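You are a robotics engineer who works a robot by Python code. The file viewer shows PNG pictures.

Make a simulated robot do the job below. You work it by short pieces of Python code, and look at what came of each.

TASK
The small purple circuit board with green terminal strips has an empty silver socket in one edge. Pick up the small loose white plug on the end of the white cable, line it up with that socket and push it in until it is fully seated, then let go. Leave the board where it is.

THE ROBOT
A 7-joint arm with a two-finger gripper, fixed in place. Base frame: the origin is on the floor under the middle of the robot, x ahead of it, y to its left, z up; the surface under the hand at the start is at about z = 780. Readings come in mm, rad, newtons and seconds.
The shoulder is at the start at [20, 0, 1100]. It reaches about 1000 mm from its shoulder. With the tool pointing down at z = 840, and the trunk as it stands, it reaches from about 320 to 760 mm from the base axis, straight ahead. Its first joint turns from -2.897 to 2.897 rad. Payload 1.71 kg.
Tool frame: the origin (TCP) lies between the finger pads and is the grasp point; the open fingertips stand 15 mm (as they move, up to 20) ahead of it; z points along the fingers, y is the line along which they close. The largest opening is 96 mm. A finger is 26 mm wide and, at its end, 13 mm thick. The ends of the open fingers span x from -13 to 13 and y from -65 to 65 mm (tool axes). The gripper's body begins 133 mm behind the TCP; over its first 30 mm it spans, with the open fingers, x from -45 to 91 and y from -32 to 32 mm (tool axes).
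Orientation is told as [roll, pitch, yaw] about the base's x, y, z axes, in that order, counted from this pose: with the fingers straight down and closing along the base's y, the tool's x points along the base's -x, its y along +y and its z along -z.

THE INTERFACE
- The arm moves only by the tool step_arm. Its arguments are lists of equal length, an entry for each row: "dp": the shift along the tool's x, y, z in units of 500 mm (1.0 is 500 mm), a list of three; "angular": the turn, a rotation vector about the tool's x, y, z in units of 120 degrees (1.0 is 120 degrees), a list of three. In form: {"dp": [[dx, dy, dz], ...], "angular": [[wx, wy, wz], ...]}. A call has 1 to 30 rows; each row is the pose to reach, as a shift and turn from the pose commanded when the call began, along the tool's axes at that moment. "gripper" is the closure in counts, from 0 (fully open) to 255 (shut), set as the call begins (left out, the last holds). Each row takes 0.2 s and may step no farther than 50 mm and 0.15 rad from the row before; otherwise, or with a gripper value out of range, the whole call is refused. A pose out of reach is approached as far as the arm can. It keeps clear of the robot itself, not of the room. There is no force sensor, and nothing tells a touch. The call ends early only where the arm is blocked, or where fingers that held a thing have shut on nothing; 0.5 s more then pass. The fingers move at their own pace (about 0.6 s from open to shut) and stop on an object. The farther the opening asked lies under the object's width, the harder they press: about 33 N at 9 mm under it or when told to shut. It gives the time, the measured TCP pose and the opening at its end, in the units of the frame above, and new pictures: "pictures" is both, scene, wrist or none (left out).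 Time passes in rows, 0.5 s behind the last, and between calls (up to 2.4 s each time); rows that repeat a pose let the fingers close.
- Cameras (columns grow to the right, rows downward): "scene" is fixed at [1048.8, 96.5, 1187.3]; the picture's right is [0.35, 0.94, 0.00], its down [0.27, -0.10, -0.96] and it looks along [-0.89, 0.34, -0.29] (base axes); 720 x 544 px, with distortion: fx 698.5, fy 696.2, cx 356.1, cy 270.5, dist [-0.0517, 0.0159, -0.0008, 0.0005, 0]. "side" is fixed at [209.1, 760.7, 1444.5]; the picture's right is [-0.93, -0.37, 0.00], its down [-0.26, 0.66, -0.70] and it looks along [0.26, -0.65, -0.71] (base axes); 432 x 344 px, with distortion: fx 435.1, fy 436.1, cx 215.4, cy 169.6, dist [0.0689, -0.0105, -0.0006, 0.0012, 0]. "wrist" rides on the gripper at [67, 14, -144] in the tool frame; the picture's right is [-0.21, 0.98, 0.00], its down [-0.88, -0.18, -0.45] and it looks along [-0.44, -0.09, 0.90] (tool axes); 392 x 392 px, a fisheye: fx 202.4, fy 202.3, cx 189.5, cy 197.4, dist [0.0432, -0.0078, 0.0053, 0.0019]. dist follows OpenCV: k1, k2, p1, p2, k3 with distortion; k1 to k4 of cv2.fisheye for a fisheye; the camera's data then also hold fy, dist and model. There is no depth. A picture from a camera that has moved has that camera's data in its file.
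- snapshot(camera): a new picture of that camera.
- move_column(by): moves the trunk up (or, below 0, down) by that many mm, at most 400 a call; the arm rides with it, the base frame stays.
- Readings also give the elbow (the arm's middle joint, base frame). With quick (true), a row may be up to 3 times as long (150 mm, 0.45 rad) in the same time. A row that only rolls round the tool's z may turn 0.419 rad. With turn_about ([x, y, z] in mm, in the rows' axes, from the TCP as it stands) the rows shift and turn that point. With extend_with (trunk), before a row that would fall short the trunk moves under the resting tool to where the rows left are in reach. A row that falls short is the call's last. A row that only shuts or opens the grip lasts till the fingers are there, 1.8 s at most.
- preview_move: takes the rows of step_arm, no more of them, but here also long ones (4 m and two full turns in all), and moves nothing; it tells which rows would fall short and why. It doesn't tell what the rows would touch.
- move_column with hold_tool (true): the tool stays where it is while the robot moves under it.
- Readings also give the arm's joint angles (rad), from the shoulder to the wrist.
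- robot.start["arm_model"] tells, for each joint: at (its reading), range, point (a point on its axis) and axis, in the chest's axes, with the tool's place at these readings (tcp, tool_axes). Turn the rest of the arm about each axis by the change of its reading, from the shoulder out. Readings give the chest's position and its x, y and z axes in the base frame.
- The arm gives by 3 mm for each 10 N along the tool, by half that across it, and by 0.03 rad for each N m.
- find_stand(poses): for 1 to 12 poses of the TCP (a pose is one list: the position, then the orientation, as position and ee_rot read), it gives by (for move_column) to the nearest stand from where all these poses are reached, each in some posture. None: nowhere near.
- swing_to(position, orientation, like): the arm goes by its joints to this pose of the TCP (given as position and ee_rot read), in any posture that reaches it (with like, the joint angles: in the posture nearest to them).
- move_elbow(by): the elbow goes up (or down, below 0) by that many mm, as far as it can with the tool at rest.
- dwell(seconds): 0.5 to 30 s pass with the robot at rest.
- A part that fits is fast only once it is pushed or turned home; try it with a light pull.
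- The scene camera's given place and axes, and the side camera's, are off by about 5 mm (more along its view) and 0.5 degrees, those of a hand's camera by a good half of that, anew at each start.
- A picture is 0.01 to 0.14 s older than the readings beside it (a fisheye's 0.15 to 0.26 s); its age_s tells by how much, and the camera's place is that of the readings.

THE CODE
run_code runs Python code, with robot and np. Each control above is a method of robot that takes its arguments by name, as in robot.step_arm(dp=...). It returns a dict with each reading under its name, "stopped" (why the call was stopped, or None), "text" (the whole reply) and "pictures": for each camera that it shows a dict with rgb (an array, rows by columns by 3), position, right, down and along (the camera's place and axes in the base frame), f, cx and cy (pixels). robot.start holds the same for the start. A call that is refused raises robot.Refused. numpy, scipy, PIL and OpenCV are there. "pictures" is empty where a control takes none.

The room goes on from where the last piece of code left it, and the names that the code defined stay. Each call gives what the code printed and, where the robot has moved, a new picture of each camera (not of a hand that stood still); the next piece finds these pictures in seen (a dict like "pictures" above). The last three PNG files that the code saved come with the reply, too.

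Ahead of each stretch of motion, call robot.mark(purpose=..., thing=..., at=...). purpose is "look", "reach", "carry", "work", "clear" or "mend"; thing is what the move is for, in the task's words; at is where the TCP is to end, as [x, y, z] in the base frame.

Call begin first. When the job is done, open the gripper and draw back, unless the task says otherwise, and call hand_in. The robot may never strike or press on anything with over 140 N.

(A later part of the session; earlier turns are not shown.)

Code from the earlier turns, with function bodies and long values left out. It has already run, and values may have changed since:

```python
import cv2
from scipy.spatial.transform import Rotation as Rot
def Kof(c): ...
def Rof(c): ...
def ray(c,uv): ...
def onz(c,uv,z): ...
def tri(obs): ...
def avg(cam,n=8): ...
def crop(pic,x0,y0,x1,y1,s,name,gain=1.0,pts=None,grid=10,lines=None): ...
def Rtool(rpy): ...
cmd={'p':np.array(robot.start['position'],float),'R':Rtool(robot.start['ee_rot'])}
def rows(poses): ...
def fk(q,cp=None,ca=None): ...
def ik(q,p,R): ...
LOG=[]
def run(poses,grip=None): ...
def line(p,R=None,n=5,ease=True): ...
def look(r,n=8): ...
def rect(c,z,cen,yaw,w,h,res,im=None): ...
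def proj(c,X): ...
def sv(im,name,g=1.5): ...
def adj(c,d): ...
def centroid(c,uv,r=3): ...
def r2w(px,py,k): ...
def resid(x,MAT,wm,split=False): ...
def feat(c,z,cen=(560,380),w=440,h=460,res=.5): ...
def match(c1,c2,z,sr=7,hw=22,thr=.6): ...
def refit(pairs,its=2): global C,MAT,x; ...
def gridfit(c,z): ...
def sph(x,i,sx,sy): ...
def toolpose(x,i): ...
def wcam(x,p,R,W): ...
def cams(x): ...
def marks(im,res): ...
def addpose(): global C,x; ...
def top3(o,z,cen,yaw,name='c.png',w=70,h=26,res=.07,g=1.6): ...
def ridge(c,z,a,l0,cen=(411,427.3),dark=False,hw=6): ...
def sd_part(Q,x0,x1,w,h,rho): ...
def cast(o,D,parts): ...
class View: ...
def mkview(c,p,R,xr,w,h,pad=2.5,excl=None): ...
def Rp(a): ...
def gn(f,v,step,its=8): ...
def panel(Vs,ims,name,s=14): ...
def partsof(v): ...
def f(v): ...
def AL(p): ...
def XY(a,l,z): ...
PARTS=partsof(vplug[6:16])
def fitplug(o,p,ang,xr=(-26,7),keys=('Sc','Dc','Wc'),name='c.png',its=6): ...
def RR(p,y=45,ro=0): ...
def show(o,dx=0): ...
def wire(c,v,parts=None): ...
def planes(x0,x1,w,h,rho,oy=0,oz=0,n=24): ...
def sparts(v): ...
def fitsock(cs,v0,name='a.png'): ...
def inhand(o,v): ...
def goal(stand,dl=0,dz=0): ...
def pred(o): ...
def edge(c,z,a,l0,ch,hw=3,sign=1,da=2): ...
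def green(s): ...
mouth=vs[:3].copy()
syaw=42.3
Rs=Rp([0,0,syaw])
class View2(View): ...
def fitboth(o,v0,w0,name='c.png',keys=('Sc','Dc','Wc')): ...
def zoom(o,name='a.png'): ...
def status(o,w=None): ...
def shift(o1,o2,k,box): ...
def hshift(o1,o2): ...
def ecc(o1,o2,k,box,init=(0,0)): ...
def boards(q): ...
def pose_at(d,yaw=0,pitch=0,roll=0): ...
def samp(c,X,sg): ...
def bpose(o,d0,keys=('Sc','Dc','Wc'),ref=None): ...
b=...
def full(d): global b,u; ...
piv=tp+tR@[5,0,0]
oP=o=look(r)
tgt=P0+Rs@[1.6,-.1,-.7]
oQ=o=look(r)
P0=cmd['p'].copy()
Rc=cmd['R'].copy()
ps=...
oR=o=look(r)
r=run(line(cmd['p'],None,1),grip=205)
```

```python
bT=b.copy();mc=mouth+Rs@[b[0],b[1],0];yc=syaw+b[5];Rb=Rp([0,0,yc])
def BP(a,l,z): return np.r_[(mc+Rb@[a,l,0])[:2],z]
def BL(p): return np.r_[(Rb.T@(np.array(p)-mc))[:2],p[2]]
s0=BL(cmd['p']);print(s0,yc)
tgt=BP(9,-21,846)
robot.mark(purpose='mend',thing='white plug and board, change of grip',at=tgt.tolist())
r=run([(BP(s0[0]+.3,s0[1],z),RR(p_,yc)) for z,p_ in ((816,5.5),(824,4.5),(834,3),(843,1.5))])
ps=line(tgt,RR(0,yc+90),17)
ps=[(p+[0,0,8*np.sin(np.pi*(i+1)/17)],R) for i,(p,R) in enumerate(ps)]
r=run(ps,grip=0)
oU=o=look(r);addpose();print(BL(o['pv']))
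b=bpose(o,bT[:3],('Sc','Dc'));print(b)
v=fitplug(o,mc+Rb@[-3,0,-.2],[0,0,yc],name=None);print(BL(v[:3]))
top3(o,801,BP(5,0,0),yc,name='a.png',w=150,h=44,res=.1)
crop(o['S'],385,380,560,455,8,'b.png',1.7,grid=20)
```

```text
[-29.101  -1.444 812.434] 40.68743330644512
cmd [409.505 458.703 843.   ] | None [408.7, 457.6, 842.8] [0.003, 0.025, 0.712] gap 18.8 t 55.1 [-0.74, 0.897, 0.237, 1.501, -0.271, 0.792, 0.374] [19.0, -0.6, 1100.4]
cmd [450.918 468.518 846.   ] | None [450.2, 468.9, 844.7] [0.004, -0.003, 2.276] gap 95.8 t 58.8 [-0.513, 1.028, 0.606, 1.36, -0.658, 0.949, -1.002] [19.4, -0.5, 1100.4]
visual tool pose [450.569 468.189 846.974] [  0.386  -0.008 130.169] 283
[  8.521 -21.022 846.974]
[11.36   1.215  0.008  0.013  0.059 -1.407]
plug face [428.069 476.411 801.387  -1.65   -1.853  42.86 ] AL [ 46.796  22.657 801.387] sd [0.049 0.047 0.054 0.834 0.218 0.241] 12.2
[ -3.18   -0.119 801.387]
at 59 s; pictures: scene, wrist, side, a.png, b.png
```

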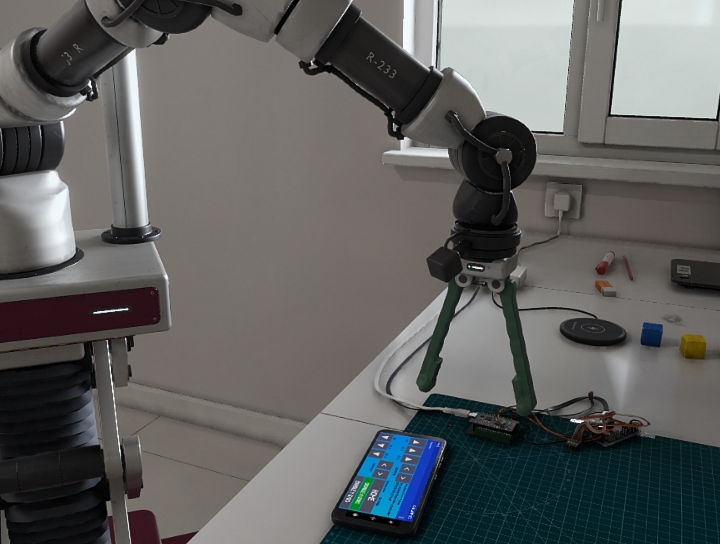

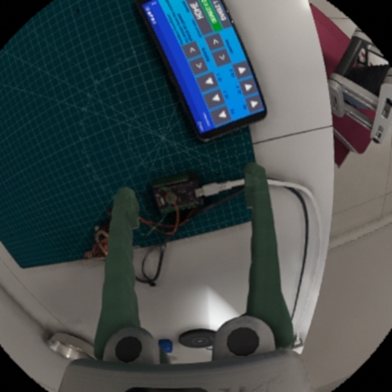

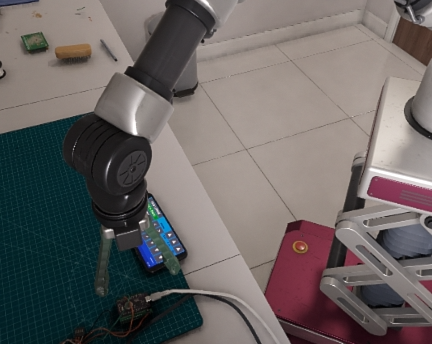

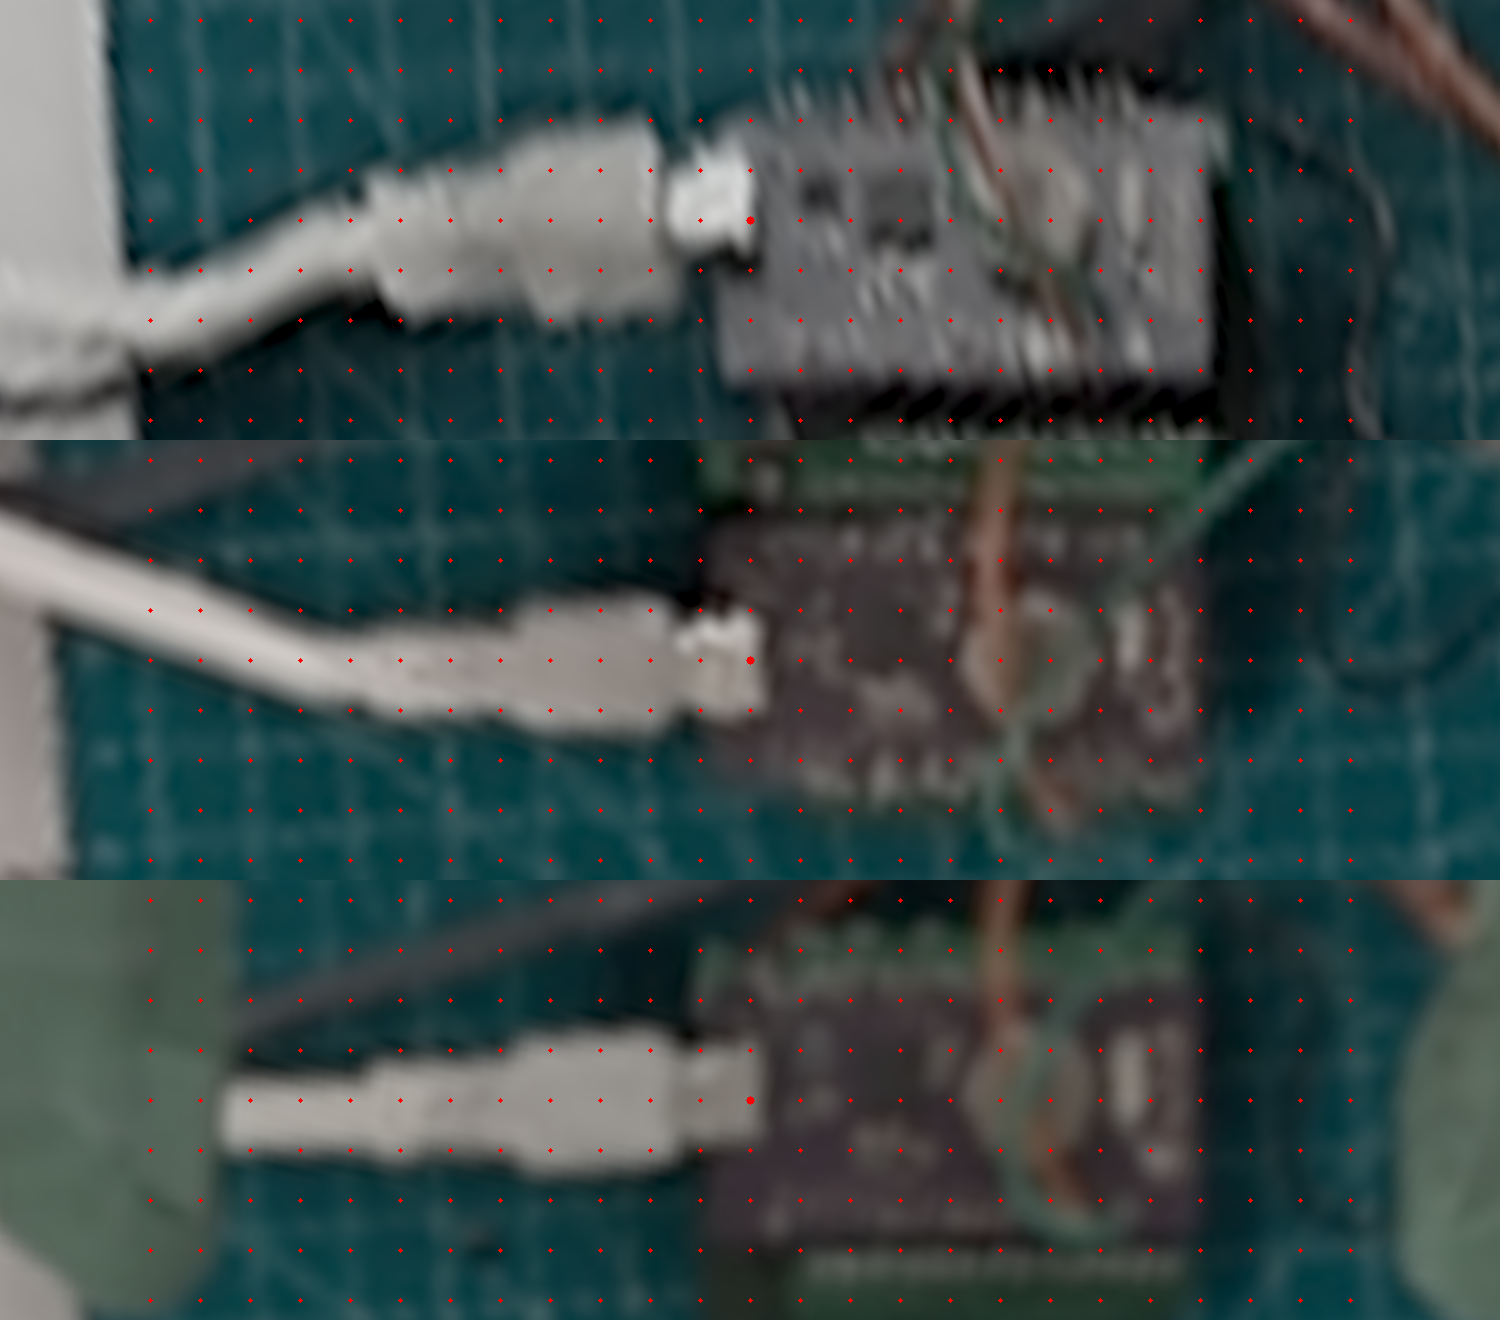

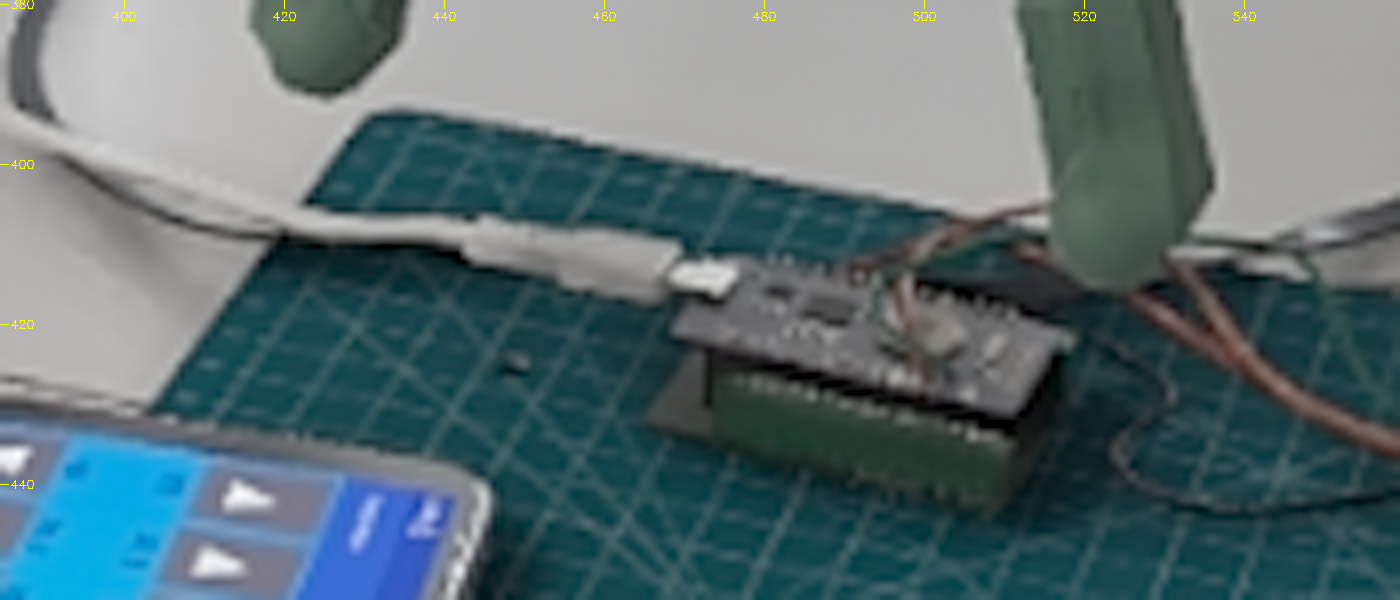

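```python
vU=v;bU=b
Rk=RR(0,yc+92.4)
tgt=BP(6.4,-10,805)
robot.mark(purpose='reach',thing='white plug and board, to press them together',at=tgt.tolist())
ps=[(BP(a,l,z),RR(0,yc+90+dy)) for a,l,z,dy in ((8.7,-21,843.5,.4),(7.8,-21,837,1.2),(7,-21,828,2),(6.6,-20.7,819,2.4),(6.4,-20,811.5,2.4),(6.4,-18.5,807,2.4),(6.4,-16.3,805.2,2.4),(6.4,-14,805,2.4),(6.4,-11.7,805,2.4),(6.4,-10,805,2.4))]
r=run(ps)
def chk():
    global b,v
    print('hand',BL(o['pv']))
    b=bpose(o,b[:3],('Sc','Dc'));print('board',b)
    Rn=Rs@Rp(b[3:6]);m=mouth+Rs@b[:3]
    v=fitplug(o,m+Rn@[-2.5,0,-.1],v[3:6],xr=(-22,-1),name=None);print('face rel',Rn.T@(v[:3]-m),Rot.from_matrix(Rn.T@Rp(v[3:6])).as_euler('xyz',degrees=True))
    top3(o,801,BP(5,0,0),yc,name='a.png',w=150,h=44,res=.1)
    crop(o['S'],385,380,560,455,8,'b.png',1.7,grid=20)
    crop(o['D'],100,260,230,335,10,'c.png',1.5,grid=20)
oV=o=look(r);addpose();chk()
```

```text
cmd [441.775 475.164 805.   ] | None [441.4, 474.4, 803.5] [-0.002, 0.0, 2.317] gap 95.8 t 61.2 [-0.545, 1.087, 0.576, 1.367, -0.695, 0.88, -0.998] [19.3, -0.6, 1100.4]
visual tool pose [441.783 474.631 803.683] [  0.065  -0.036 132.794] 222
hand [  6.058 -10.409 803.683]
board [11.272  1.261  0.033  0.131  0.174 -1.378]
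plug face [428.267 476.543 801.041   1.381  -1.307  40.521] AL [ 47.03   22.611 801.041] sd [0.041 0.036 0.042 0.478 0.172 0.189] 6.0
face rel [-2.856 -0.283 -0.17 ] [ 1.251 -1.482 -0.398]
at 61 s; pictures: scene, wrist, side, a.png, b.png, c.png
```

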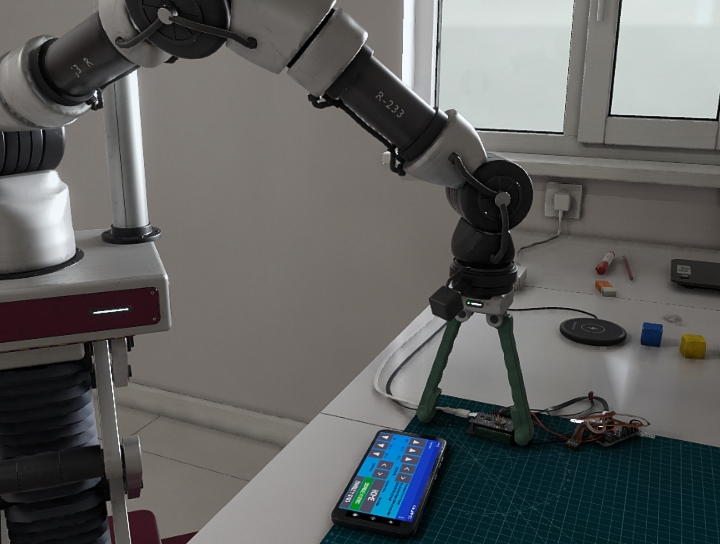

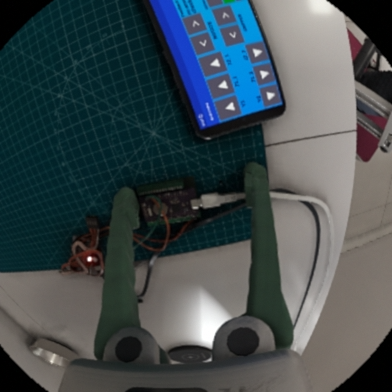

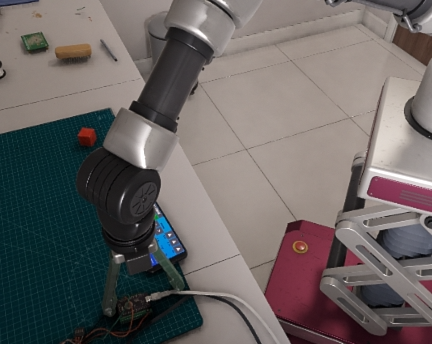

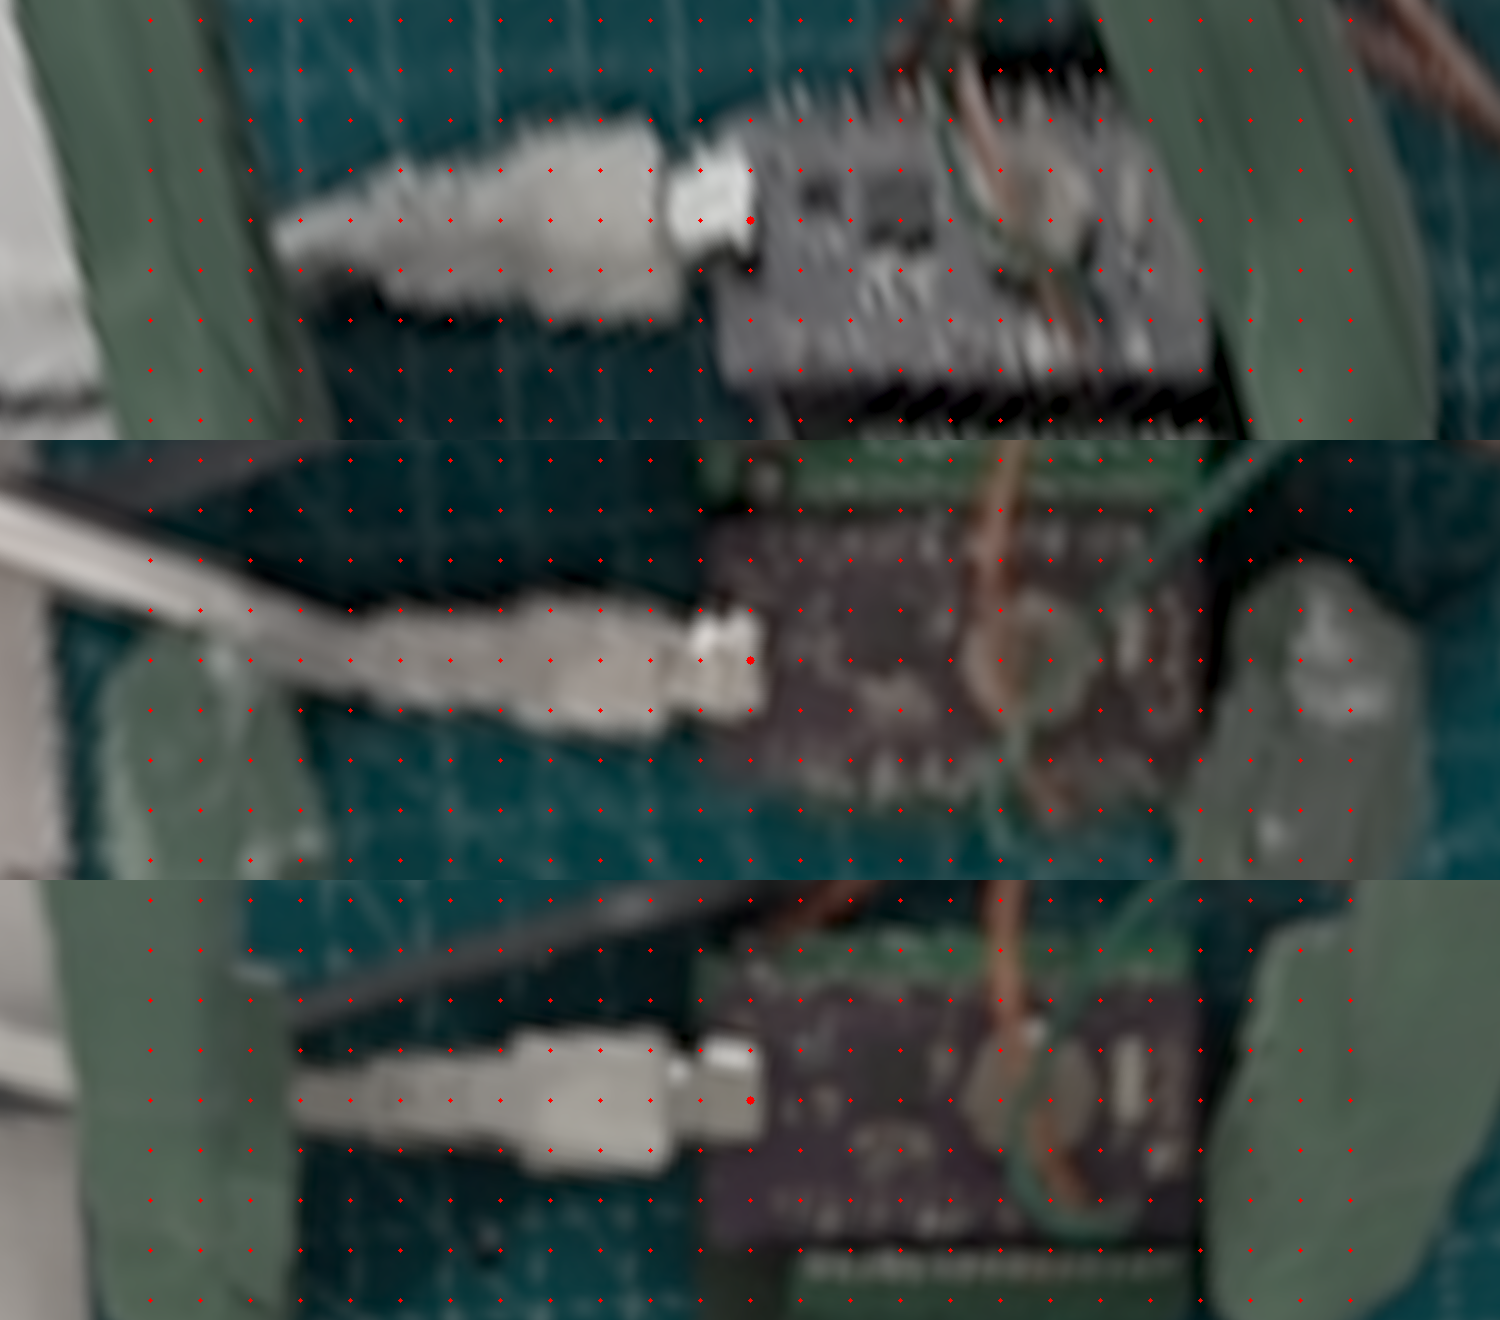

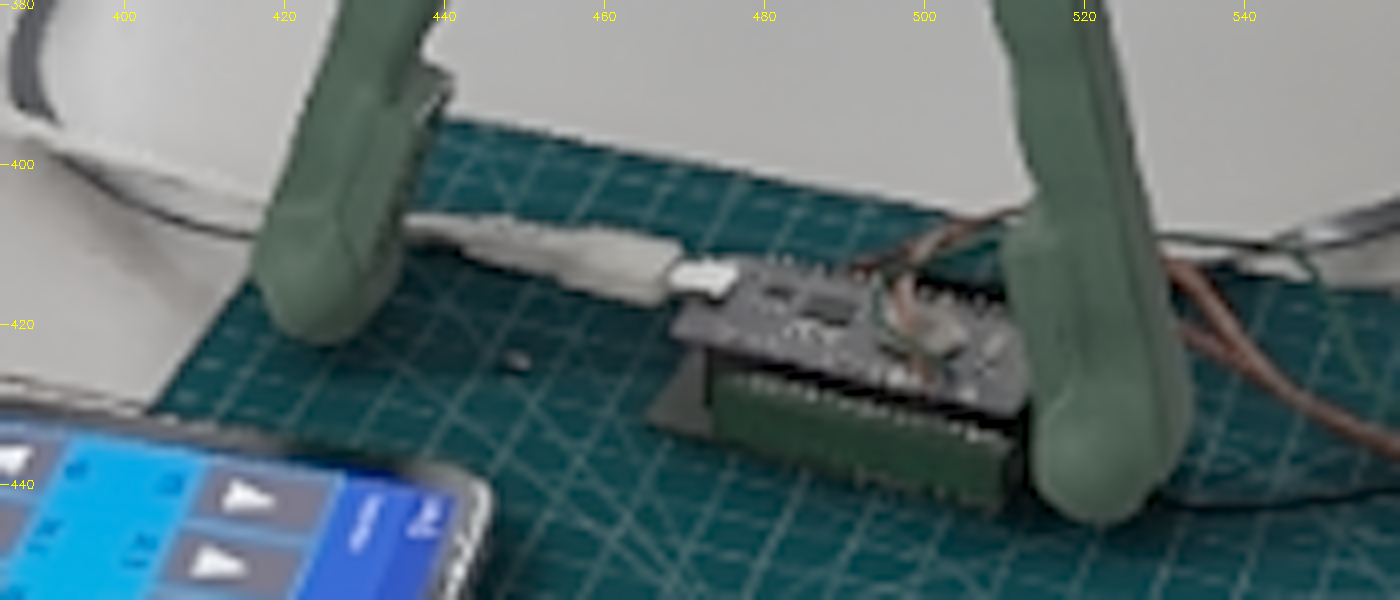

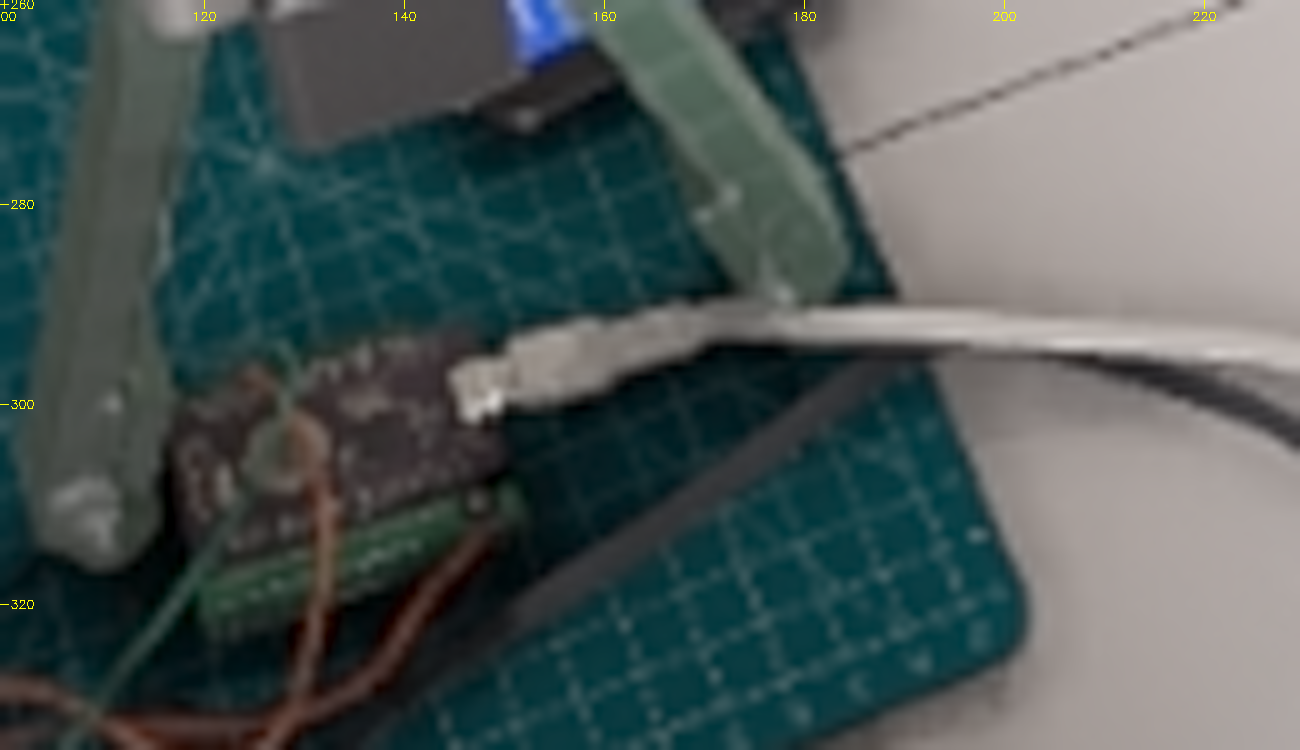

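```python
chk()
from PIL import Image
Image.fromarray(np.clip(o['W']['rgb'],0,255).astype(np.uint8)).resize((1176,1176),Image.BICUBIC).save('w.png')
```

```text
hand [  6.058 -10.409 803.683]
board [11.272  1.261  0.033  0.131  0.174 -1.378]
plug face [428.201 476.569 801.056   1.018  -1.333  40.725] AL [ 47.001  22.675 801.056] sd [0.041 0.035 0.038 0.49  0.169 0.197] 6.0
face rel [-2.889 -0.221 -0.155] [ 0.887 -1.508 -0.194]
at 61 s; pictures: b.png, c.png, w.png
```

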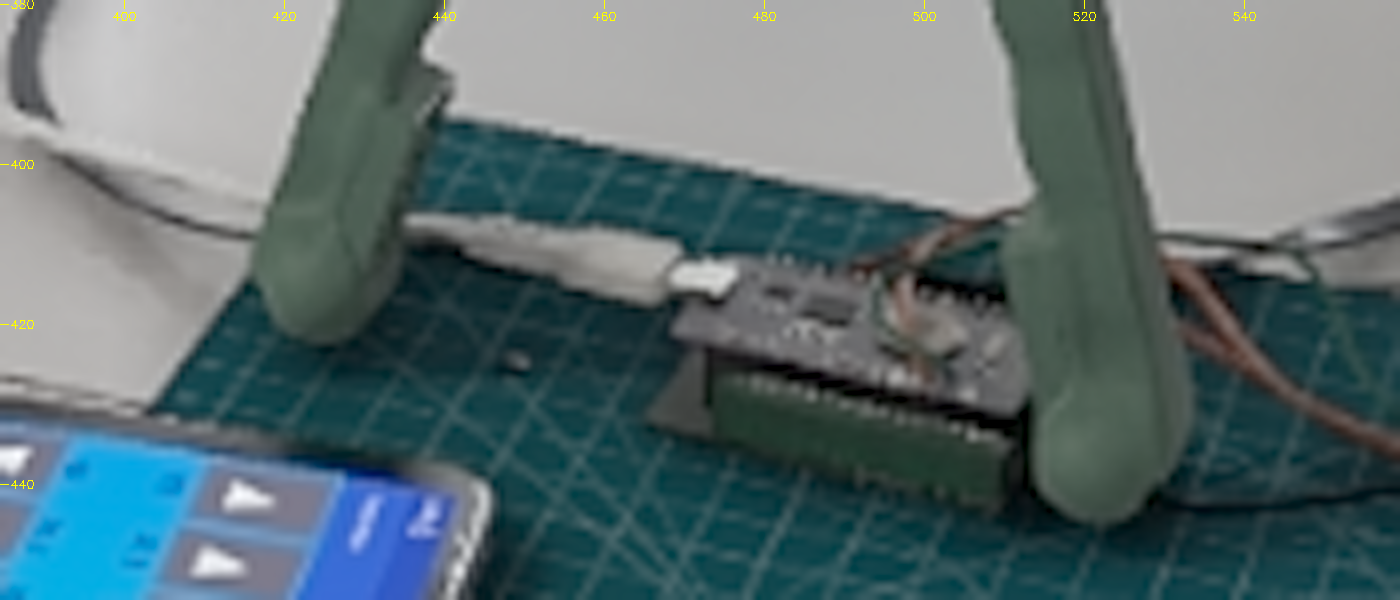

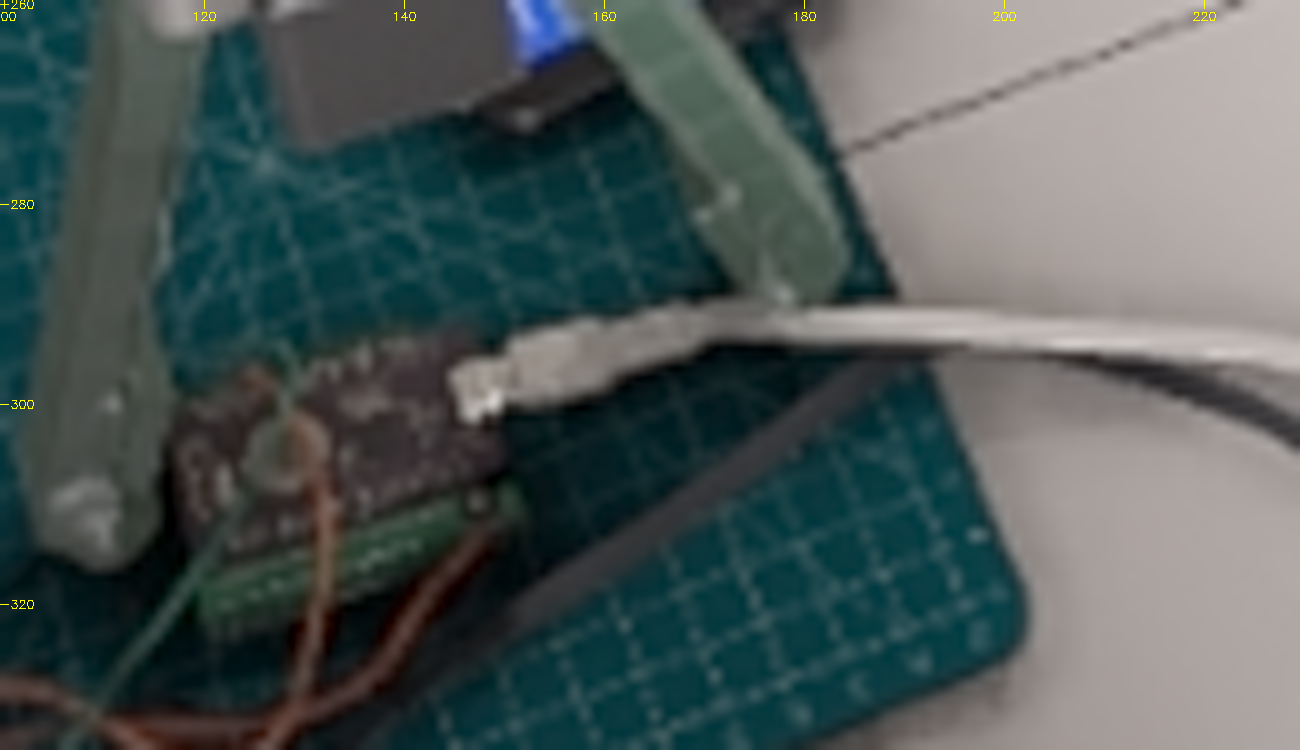

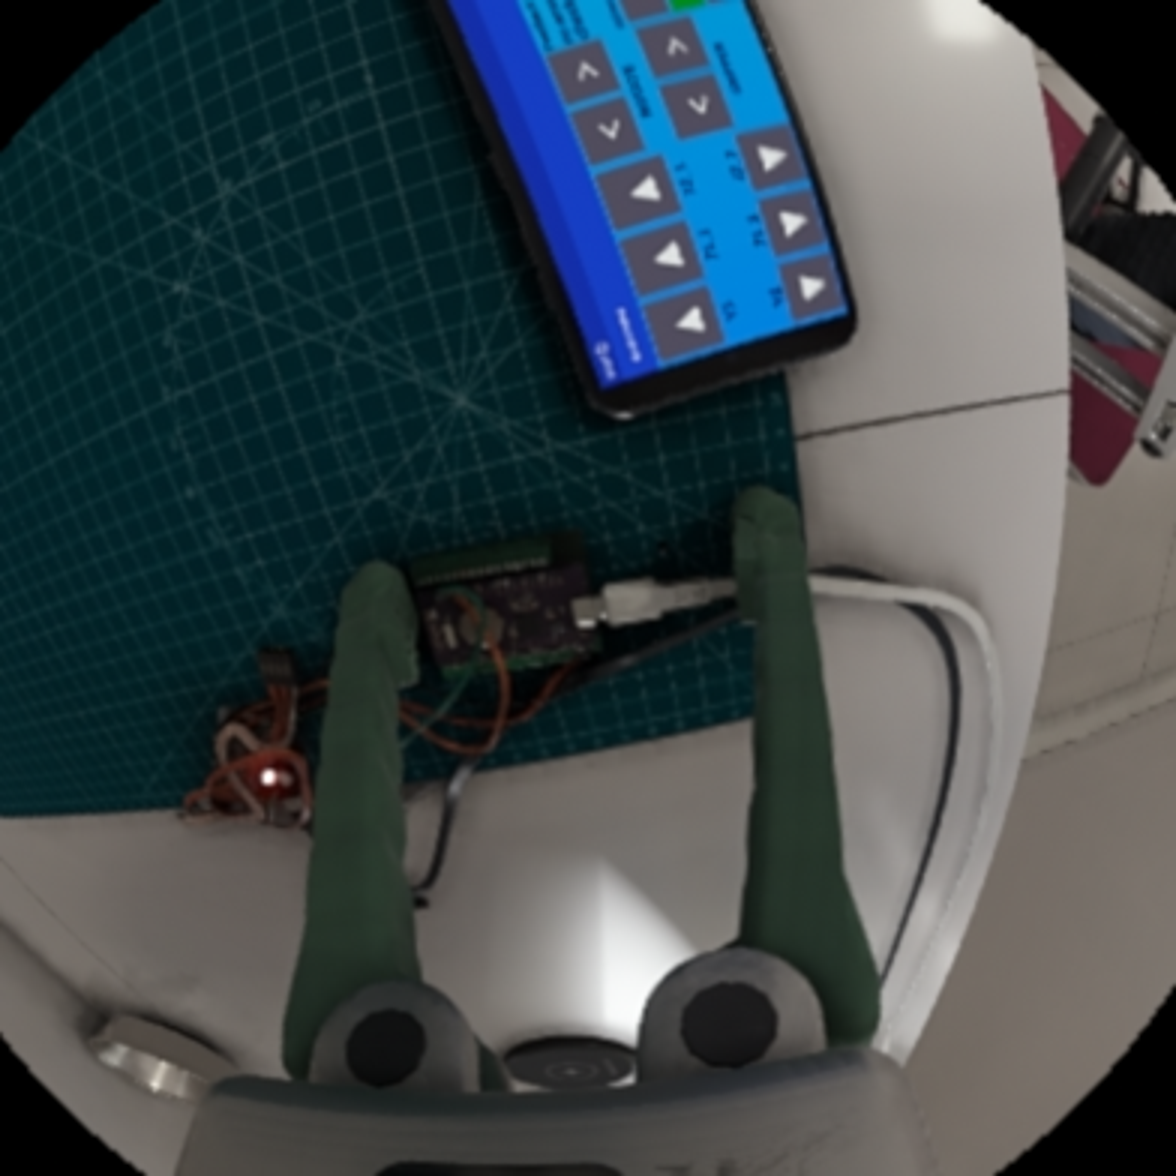

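```python
tgt=BP(6.4,-4.8,805.5)
robot.mark(purpose='reach',thing='rear end of the white plug and far edge of the board',at=tgt.tolist())
r=run(line(tgt,Rk,n=4))
o=look(r);addpose();chk()
def wr(name='w.png',box=(100,140,300,260),s=7,g=1.6):
    im=np.clip(o['W']['rgb'][box[1]:box[3],box[0]:box[2]].astype(float)/255,0,1)**(1/g)*255
    Image.fromarray(im.astype(np.uint8)).resize(((box[2]-box[0])*s,(box[3]-box[1])*s),Image.BICUBIC).save(name)
wr()
```

```text
cmd [438.385 479.107 805.5  ] | None [438.8, 479.5, 803.3] [-0.002, 0.0, 2.317] gap 95.8 t 62.3 [-0.555, 1.091, 0.578, 1.358, -0.693, 0.885, -0.993] [19.3, -0.6, 1100.4]
visual tool pose [439.159 479.526 804.127] [  0.075  -0.034 132.771] 218
hand [  7.26   -4.987 804.127]
board [11.617  4.095 -0.125  0.074  0.274 -4.306]
plug face [427.119 478.869 801.356   2.038  -1.521  35.68 ] AL [ 47.863  25.067 801.356] sd [0.034 0.029 0.032 0.378 0.151 0.154] 5.6
face rel [-2.444 -0.741  0.301] [ 1.976 -1.797 -2.312]
at 62 s; pictures: scene, wrist, side, b.png, c.png, w.png
```

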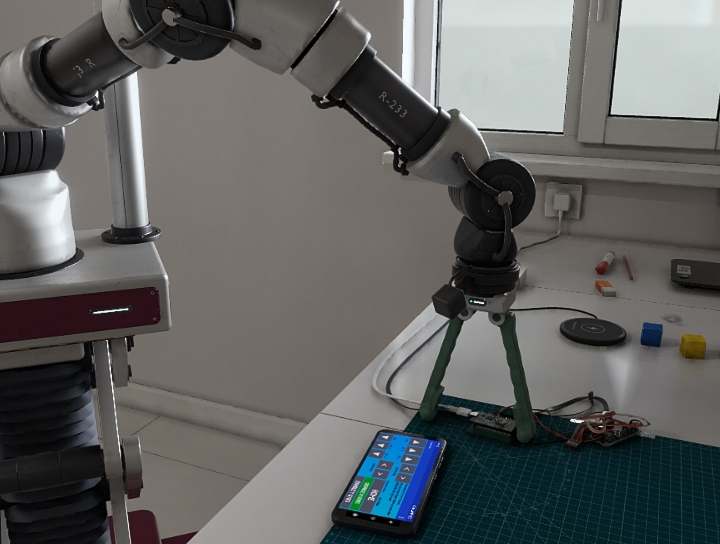

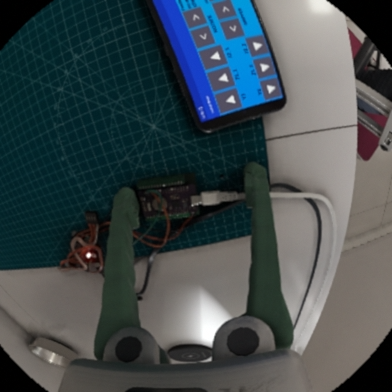

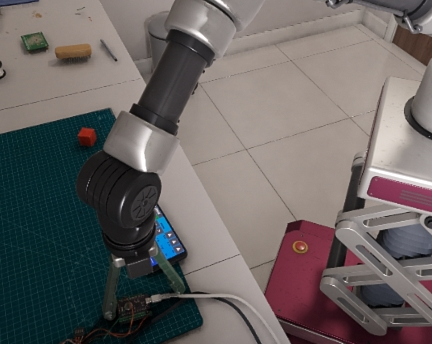

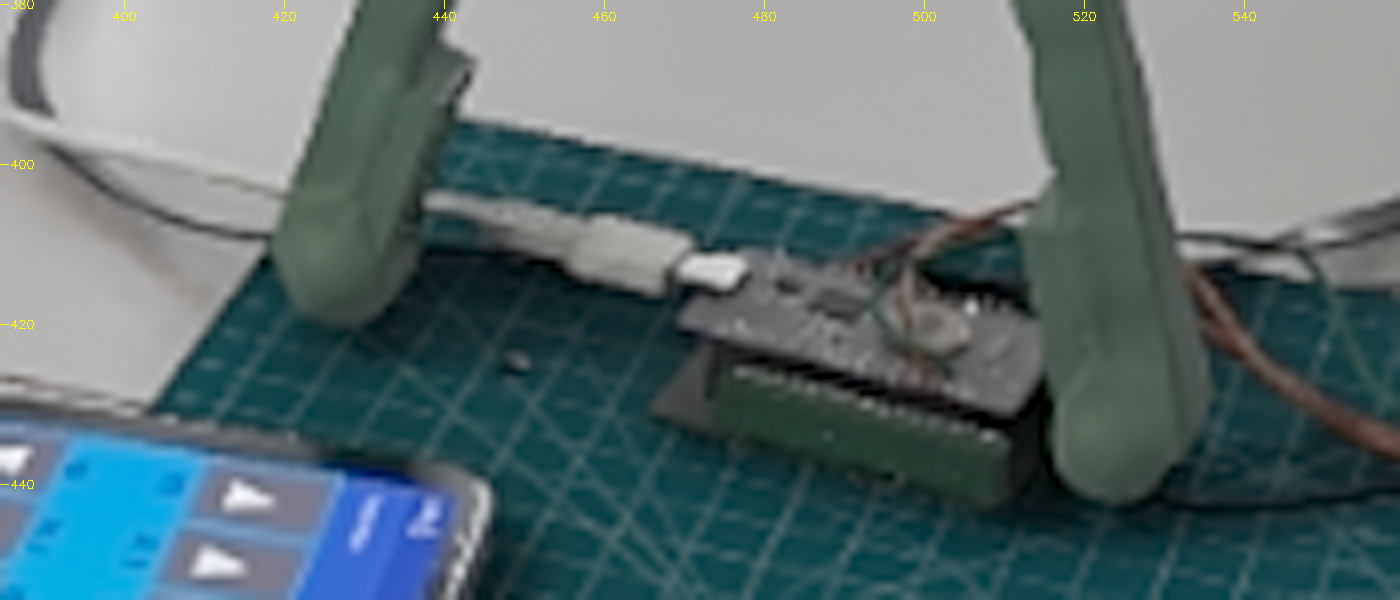

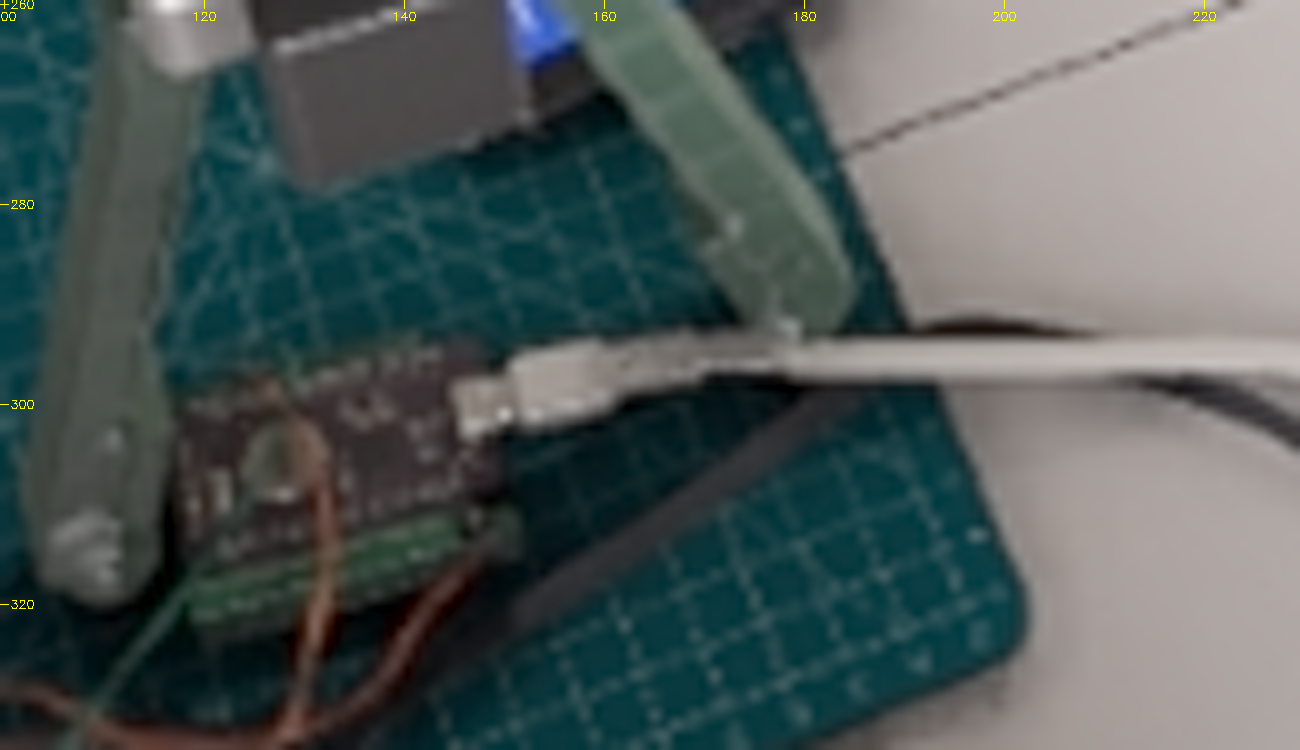

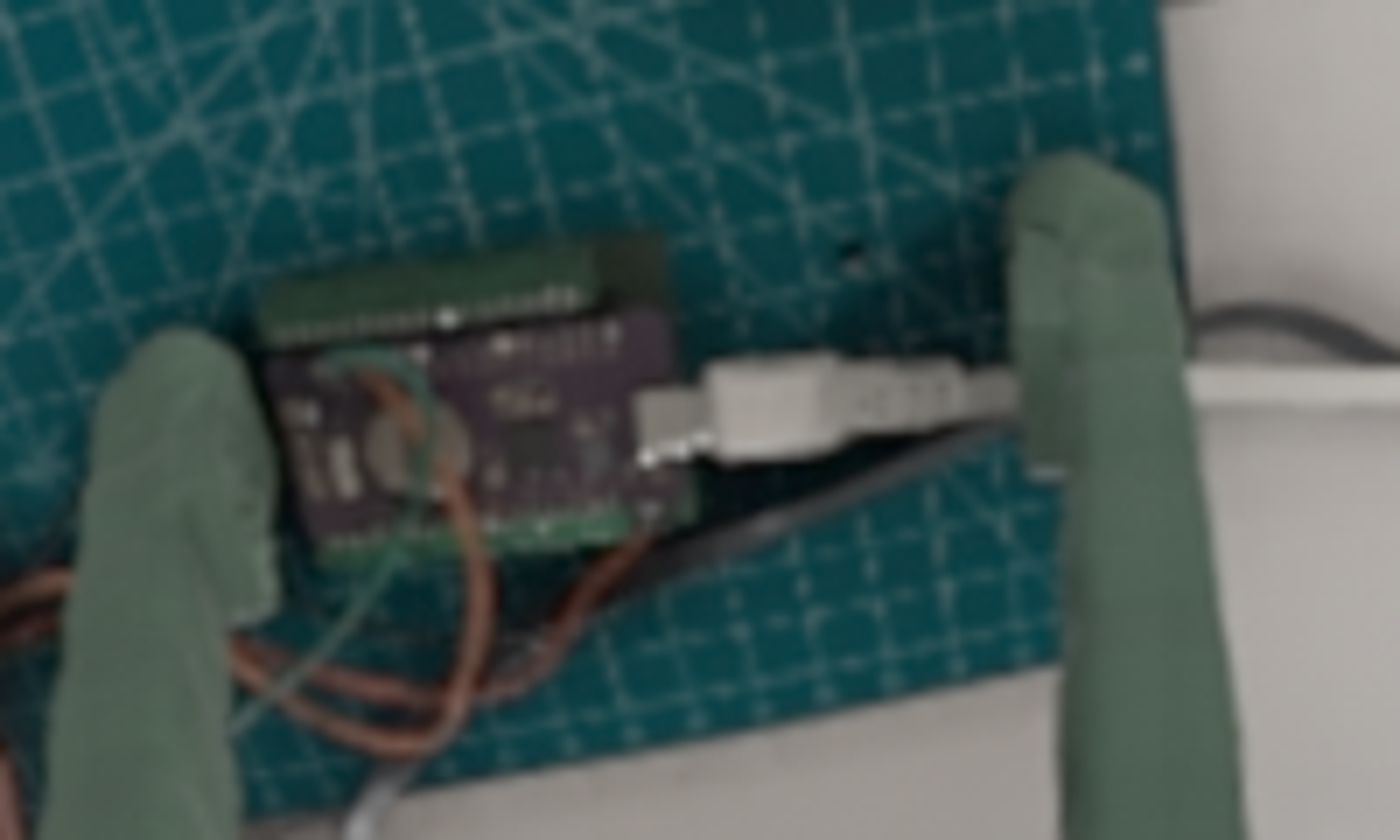

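```python
for i,q in enumerate(LOG):
    print(i,q['r']['time'],np.round(q['p'],1),np.round(np.degrees(q['r']['ee_rot']),1),q['r']['finger_gap'],'pv' in q)
```

```text
0 0.0 [ 489.   179.4 1095.2] [0.  0.  0.1] 95.9 False
1 3.2 [411.9 408.8 871.5] [-0.1 -0.1 44.9] 22.0 False
2 5.5 [409.7 427.9 822. ] [-0.1 -0.1 44.9] 22.0 False
3 6.7 [408.9 426.2 806.6] [-0.1 -0.1 44.9] 22.0 True
4 6.7 [408.9 426.2 806.6] [-0.1 -0.1 44.9] 22.0 True
5 7.4 [409.5 425.8 805.3] [ 0.   0.1 44.8] 16.1 True
6 8.1 [410.8 428.  805.4] [ 0.   0.  44.9] 15.6 True
7 8.6 [410.  428.6 810.2] [-0.1 -0.2 44.7] 0.2 True
8 9.8 [409.6 428.4 804.6] [ 0.1 -0.3 44.7] 17.2 True
9 9.8 [409.6 428.4 804.6] [ 0.1 -0.3 44.7] 17.2 True
10 12.2 [408.5 429.2 806.3] [-0.2  0.1 44.9] 16.6 True
11 12.7 [407.2 432.6 806.8] [-0.2  0.2 44.9] 8.7 True
12 13.9 [408.6 430.5 817.8] [ 0.   0.3 44.8] 6.3 True
13 15.9 [408.8 431.3 805.9] [-0.1 -0.2 44.8] 15.7 True
14 18.9 [396.6 418.7 807.7] [ 0.3 -0.1 45.1] 1.8 True
15 21.2 [421.3 443.2 818.3] [ 0.1 -0.2 45. ] 6.4 True
16 23.0 [425.5 442.9 806.6] [  0.2 -11.9  44.9] 6.4 True
17 24.8 [414.7 433.  809. ] [ -0.1 -12.3  44.9] 5.7 True
18 27.8 [386.5 406.4 798.9] [ 0.2 -0.1 45. ] 16.2 True
19 28.4 [386.8 406.5 798.8] [ 0.1 -0.3 44.9] 16.2 True
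20 29.4 [387.  406.9 798.6] [ 0.1 -0.2 44.9] 7.1 True
21 32.1 [392.1 440.6 812.8] [ 0.3  3.1 41.9] 7.1 True
22 33.1 [397.1 446.6 812.4] [ 0.3  3.  41.9] 7.1 True
23 33.1 [397.1 446.6 812.4] [ 0.3  3.  41.9] 7.1 True
24 34.2 [400.8 450.3 811.6] [ 0.4  3.  41.9] 7.1 True
25 34.9 [400.  448.9 814.4] [ 0.3  3.  42.1] 7.1 True
26 36.5 [404.6 452.5 812.1] [ 0.3  3.  42.1] 7.1 True
27 37.4 [406.1 455.  813.9] [ 0.4  3.  41.9] 7.1 True
28 38.7 [402.6 451.2 812.4] [ 0.3  3.  42.1] 7.1 True
29 40.3 [406.9 454.2 811.8] [ 0.2  3.3 41.9] 7.1 True
30 42.1 [405.1 454.2 811.8] [ 0.4  3.4 41.8] 7.1 True
31 43.0 [406.  454.9 812.8] [ 0.2  3.5 41.9] 7.1 True
32 43.9 [406.1 454.9 812.8] [ 0.2  3.5 41.9] 7.1 True
33 45.0 [406.3 455.1 812.5] [ 0.3  3.4 42. ] 7.1 True
34 47.8 [409.  457.9 809.7] [ 0.3  3.2 41.7] 7.1 True
35 49.9 [403.4 453.8 811.5] [ 0.3  5.7 41.8] 7.1 True
36 51.1 [404.  455.9 812.9] [ 0.3  5.7 41.8] 7.1 True
37 52.0 [405.2 456.2 811.7] [ 0.4  5.6 41.8] 7.1 True
38 53.4 [408.9 458.8 812.4] [ 0.4  5.7 41.1] 7.1 True
39 53.9 [408.5 460.7 810.6] [ 0.4  5.8 41.1] 18.8 True
40 58.8 [450.2 468.9 844.7] [  0.2  -0.2 130.4] 95.8 True
41 61.2 [441.4 474.4 803.5] [ -0.1   0.  132.8] 95.8 True
42 62.3 [438.8 479.5 803.3] [ -0.1   0.  132.8] 95.8 True
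at 62 s; pictures: none, as the robot has not moved
```

```python
def plane(c,O,u,w,ur,wr_,res=.08,g=1.7):
    U,W_=np.meshgrid(np.arange(*ur,res),np.arange(*wr_,res))
    X=O+U.reshape(-1,1)*u+W_.reshape(-1,1)*w
    uv=proj(c,X).reshape(*U.shape,2).astype(np.float32)
    im=cv2.remap(c['rgb'].astype(np.float32),uv[...,0],uv[...,1],cv2.INTER_CUBIC).clip(0,255)
    im=np.ascontiguousarray((255*(im/255)**(1/g)).astype(np.uint8))
    for a in range(int(np.ceil(ur[0]/5))*5,int(ur[1]),5):
        for z in range(int(np.ceil(wr_[0]/5))*5,int(wr_[1]),5):
            cv2.circle(im,(int((a-ur[0])/res),int((z-wr_[0])/res)),3 if a==0 and z==0 else 1,(255,0,0),-1)
    return im
ims=[]
for i,k,yy in ((15,'Dc',10),(22,'Dc',10),(15,'Sc',-10),(22,'Sc',-10)):
    q=LOG[i];R=q['Rv'];ims.append(plane(q[k],q['pv']+R[:,1]*yy,R[:,0],R[:,2],(-20,20),(-40,25),.1))
Image.fromarray(np.hstack(ims)).save('a.png')
ims=[]
for i,k,yy in ((40,'Dc',48),(40,'Dc',-48),(42,'Dc',48),(42,'Sc',48)):
    q=LOG[i];R=q['Rv'];ims.append(plane(q[k],q['pv']+R[:,1]*yy,R[:,0],R[:,2],(-20,20),(-40,25),.1))
Image.fromarray(np.hstack(ims)).save('b.png')
crop(LOG[40]['S'],395,330,545,430,9,'c.png',1.7,grid=20)
print(PARTS)
```

```text
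[(0, np.float64(6.820283349708271), np.float64(7.854064678944297), np.float64(1.8969342242549205), np.float64(0.9010437565210873)), (np.float64(-14.683127460359845), 0, np.float64(11.015210193483632), np.float64(4.977037321548316), np.float64(1.4202385731460325)), (-28.3, np.float64(-14.683127460359845), np.float64(7.516857001425299), np.float64(3.533577140161386), np.float64(0.7035609245852693))]
at 62 s; pictures: a.png, b.png, c.png
```

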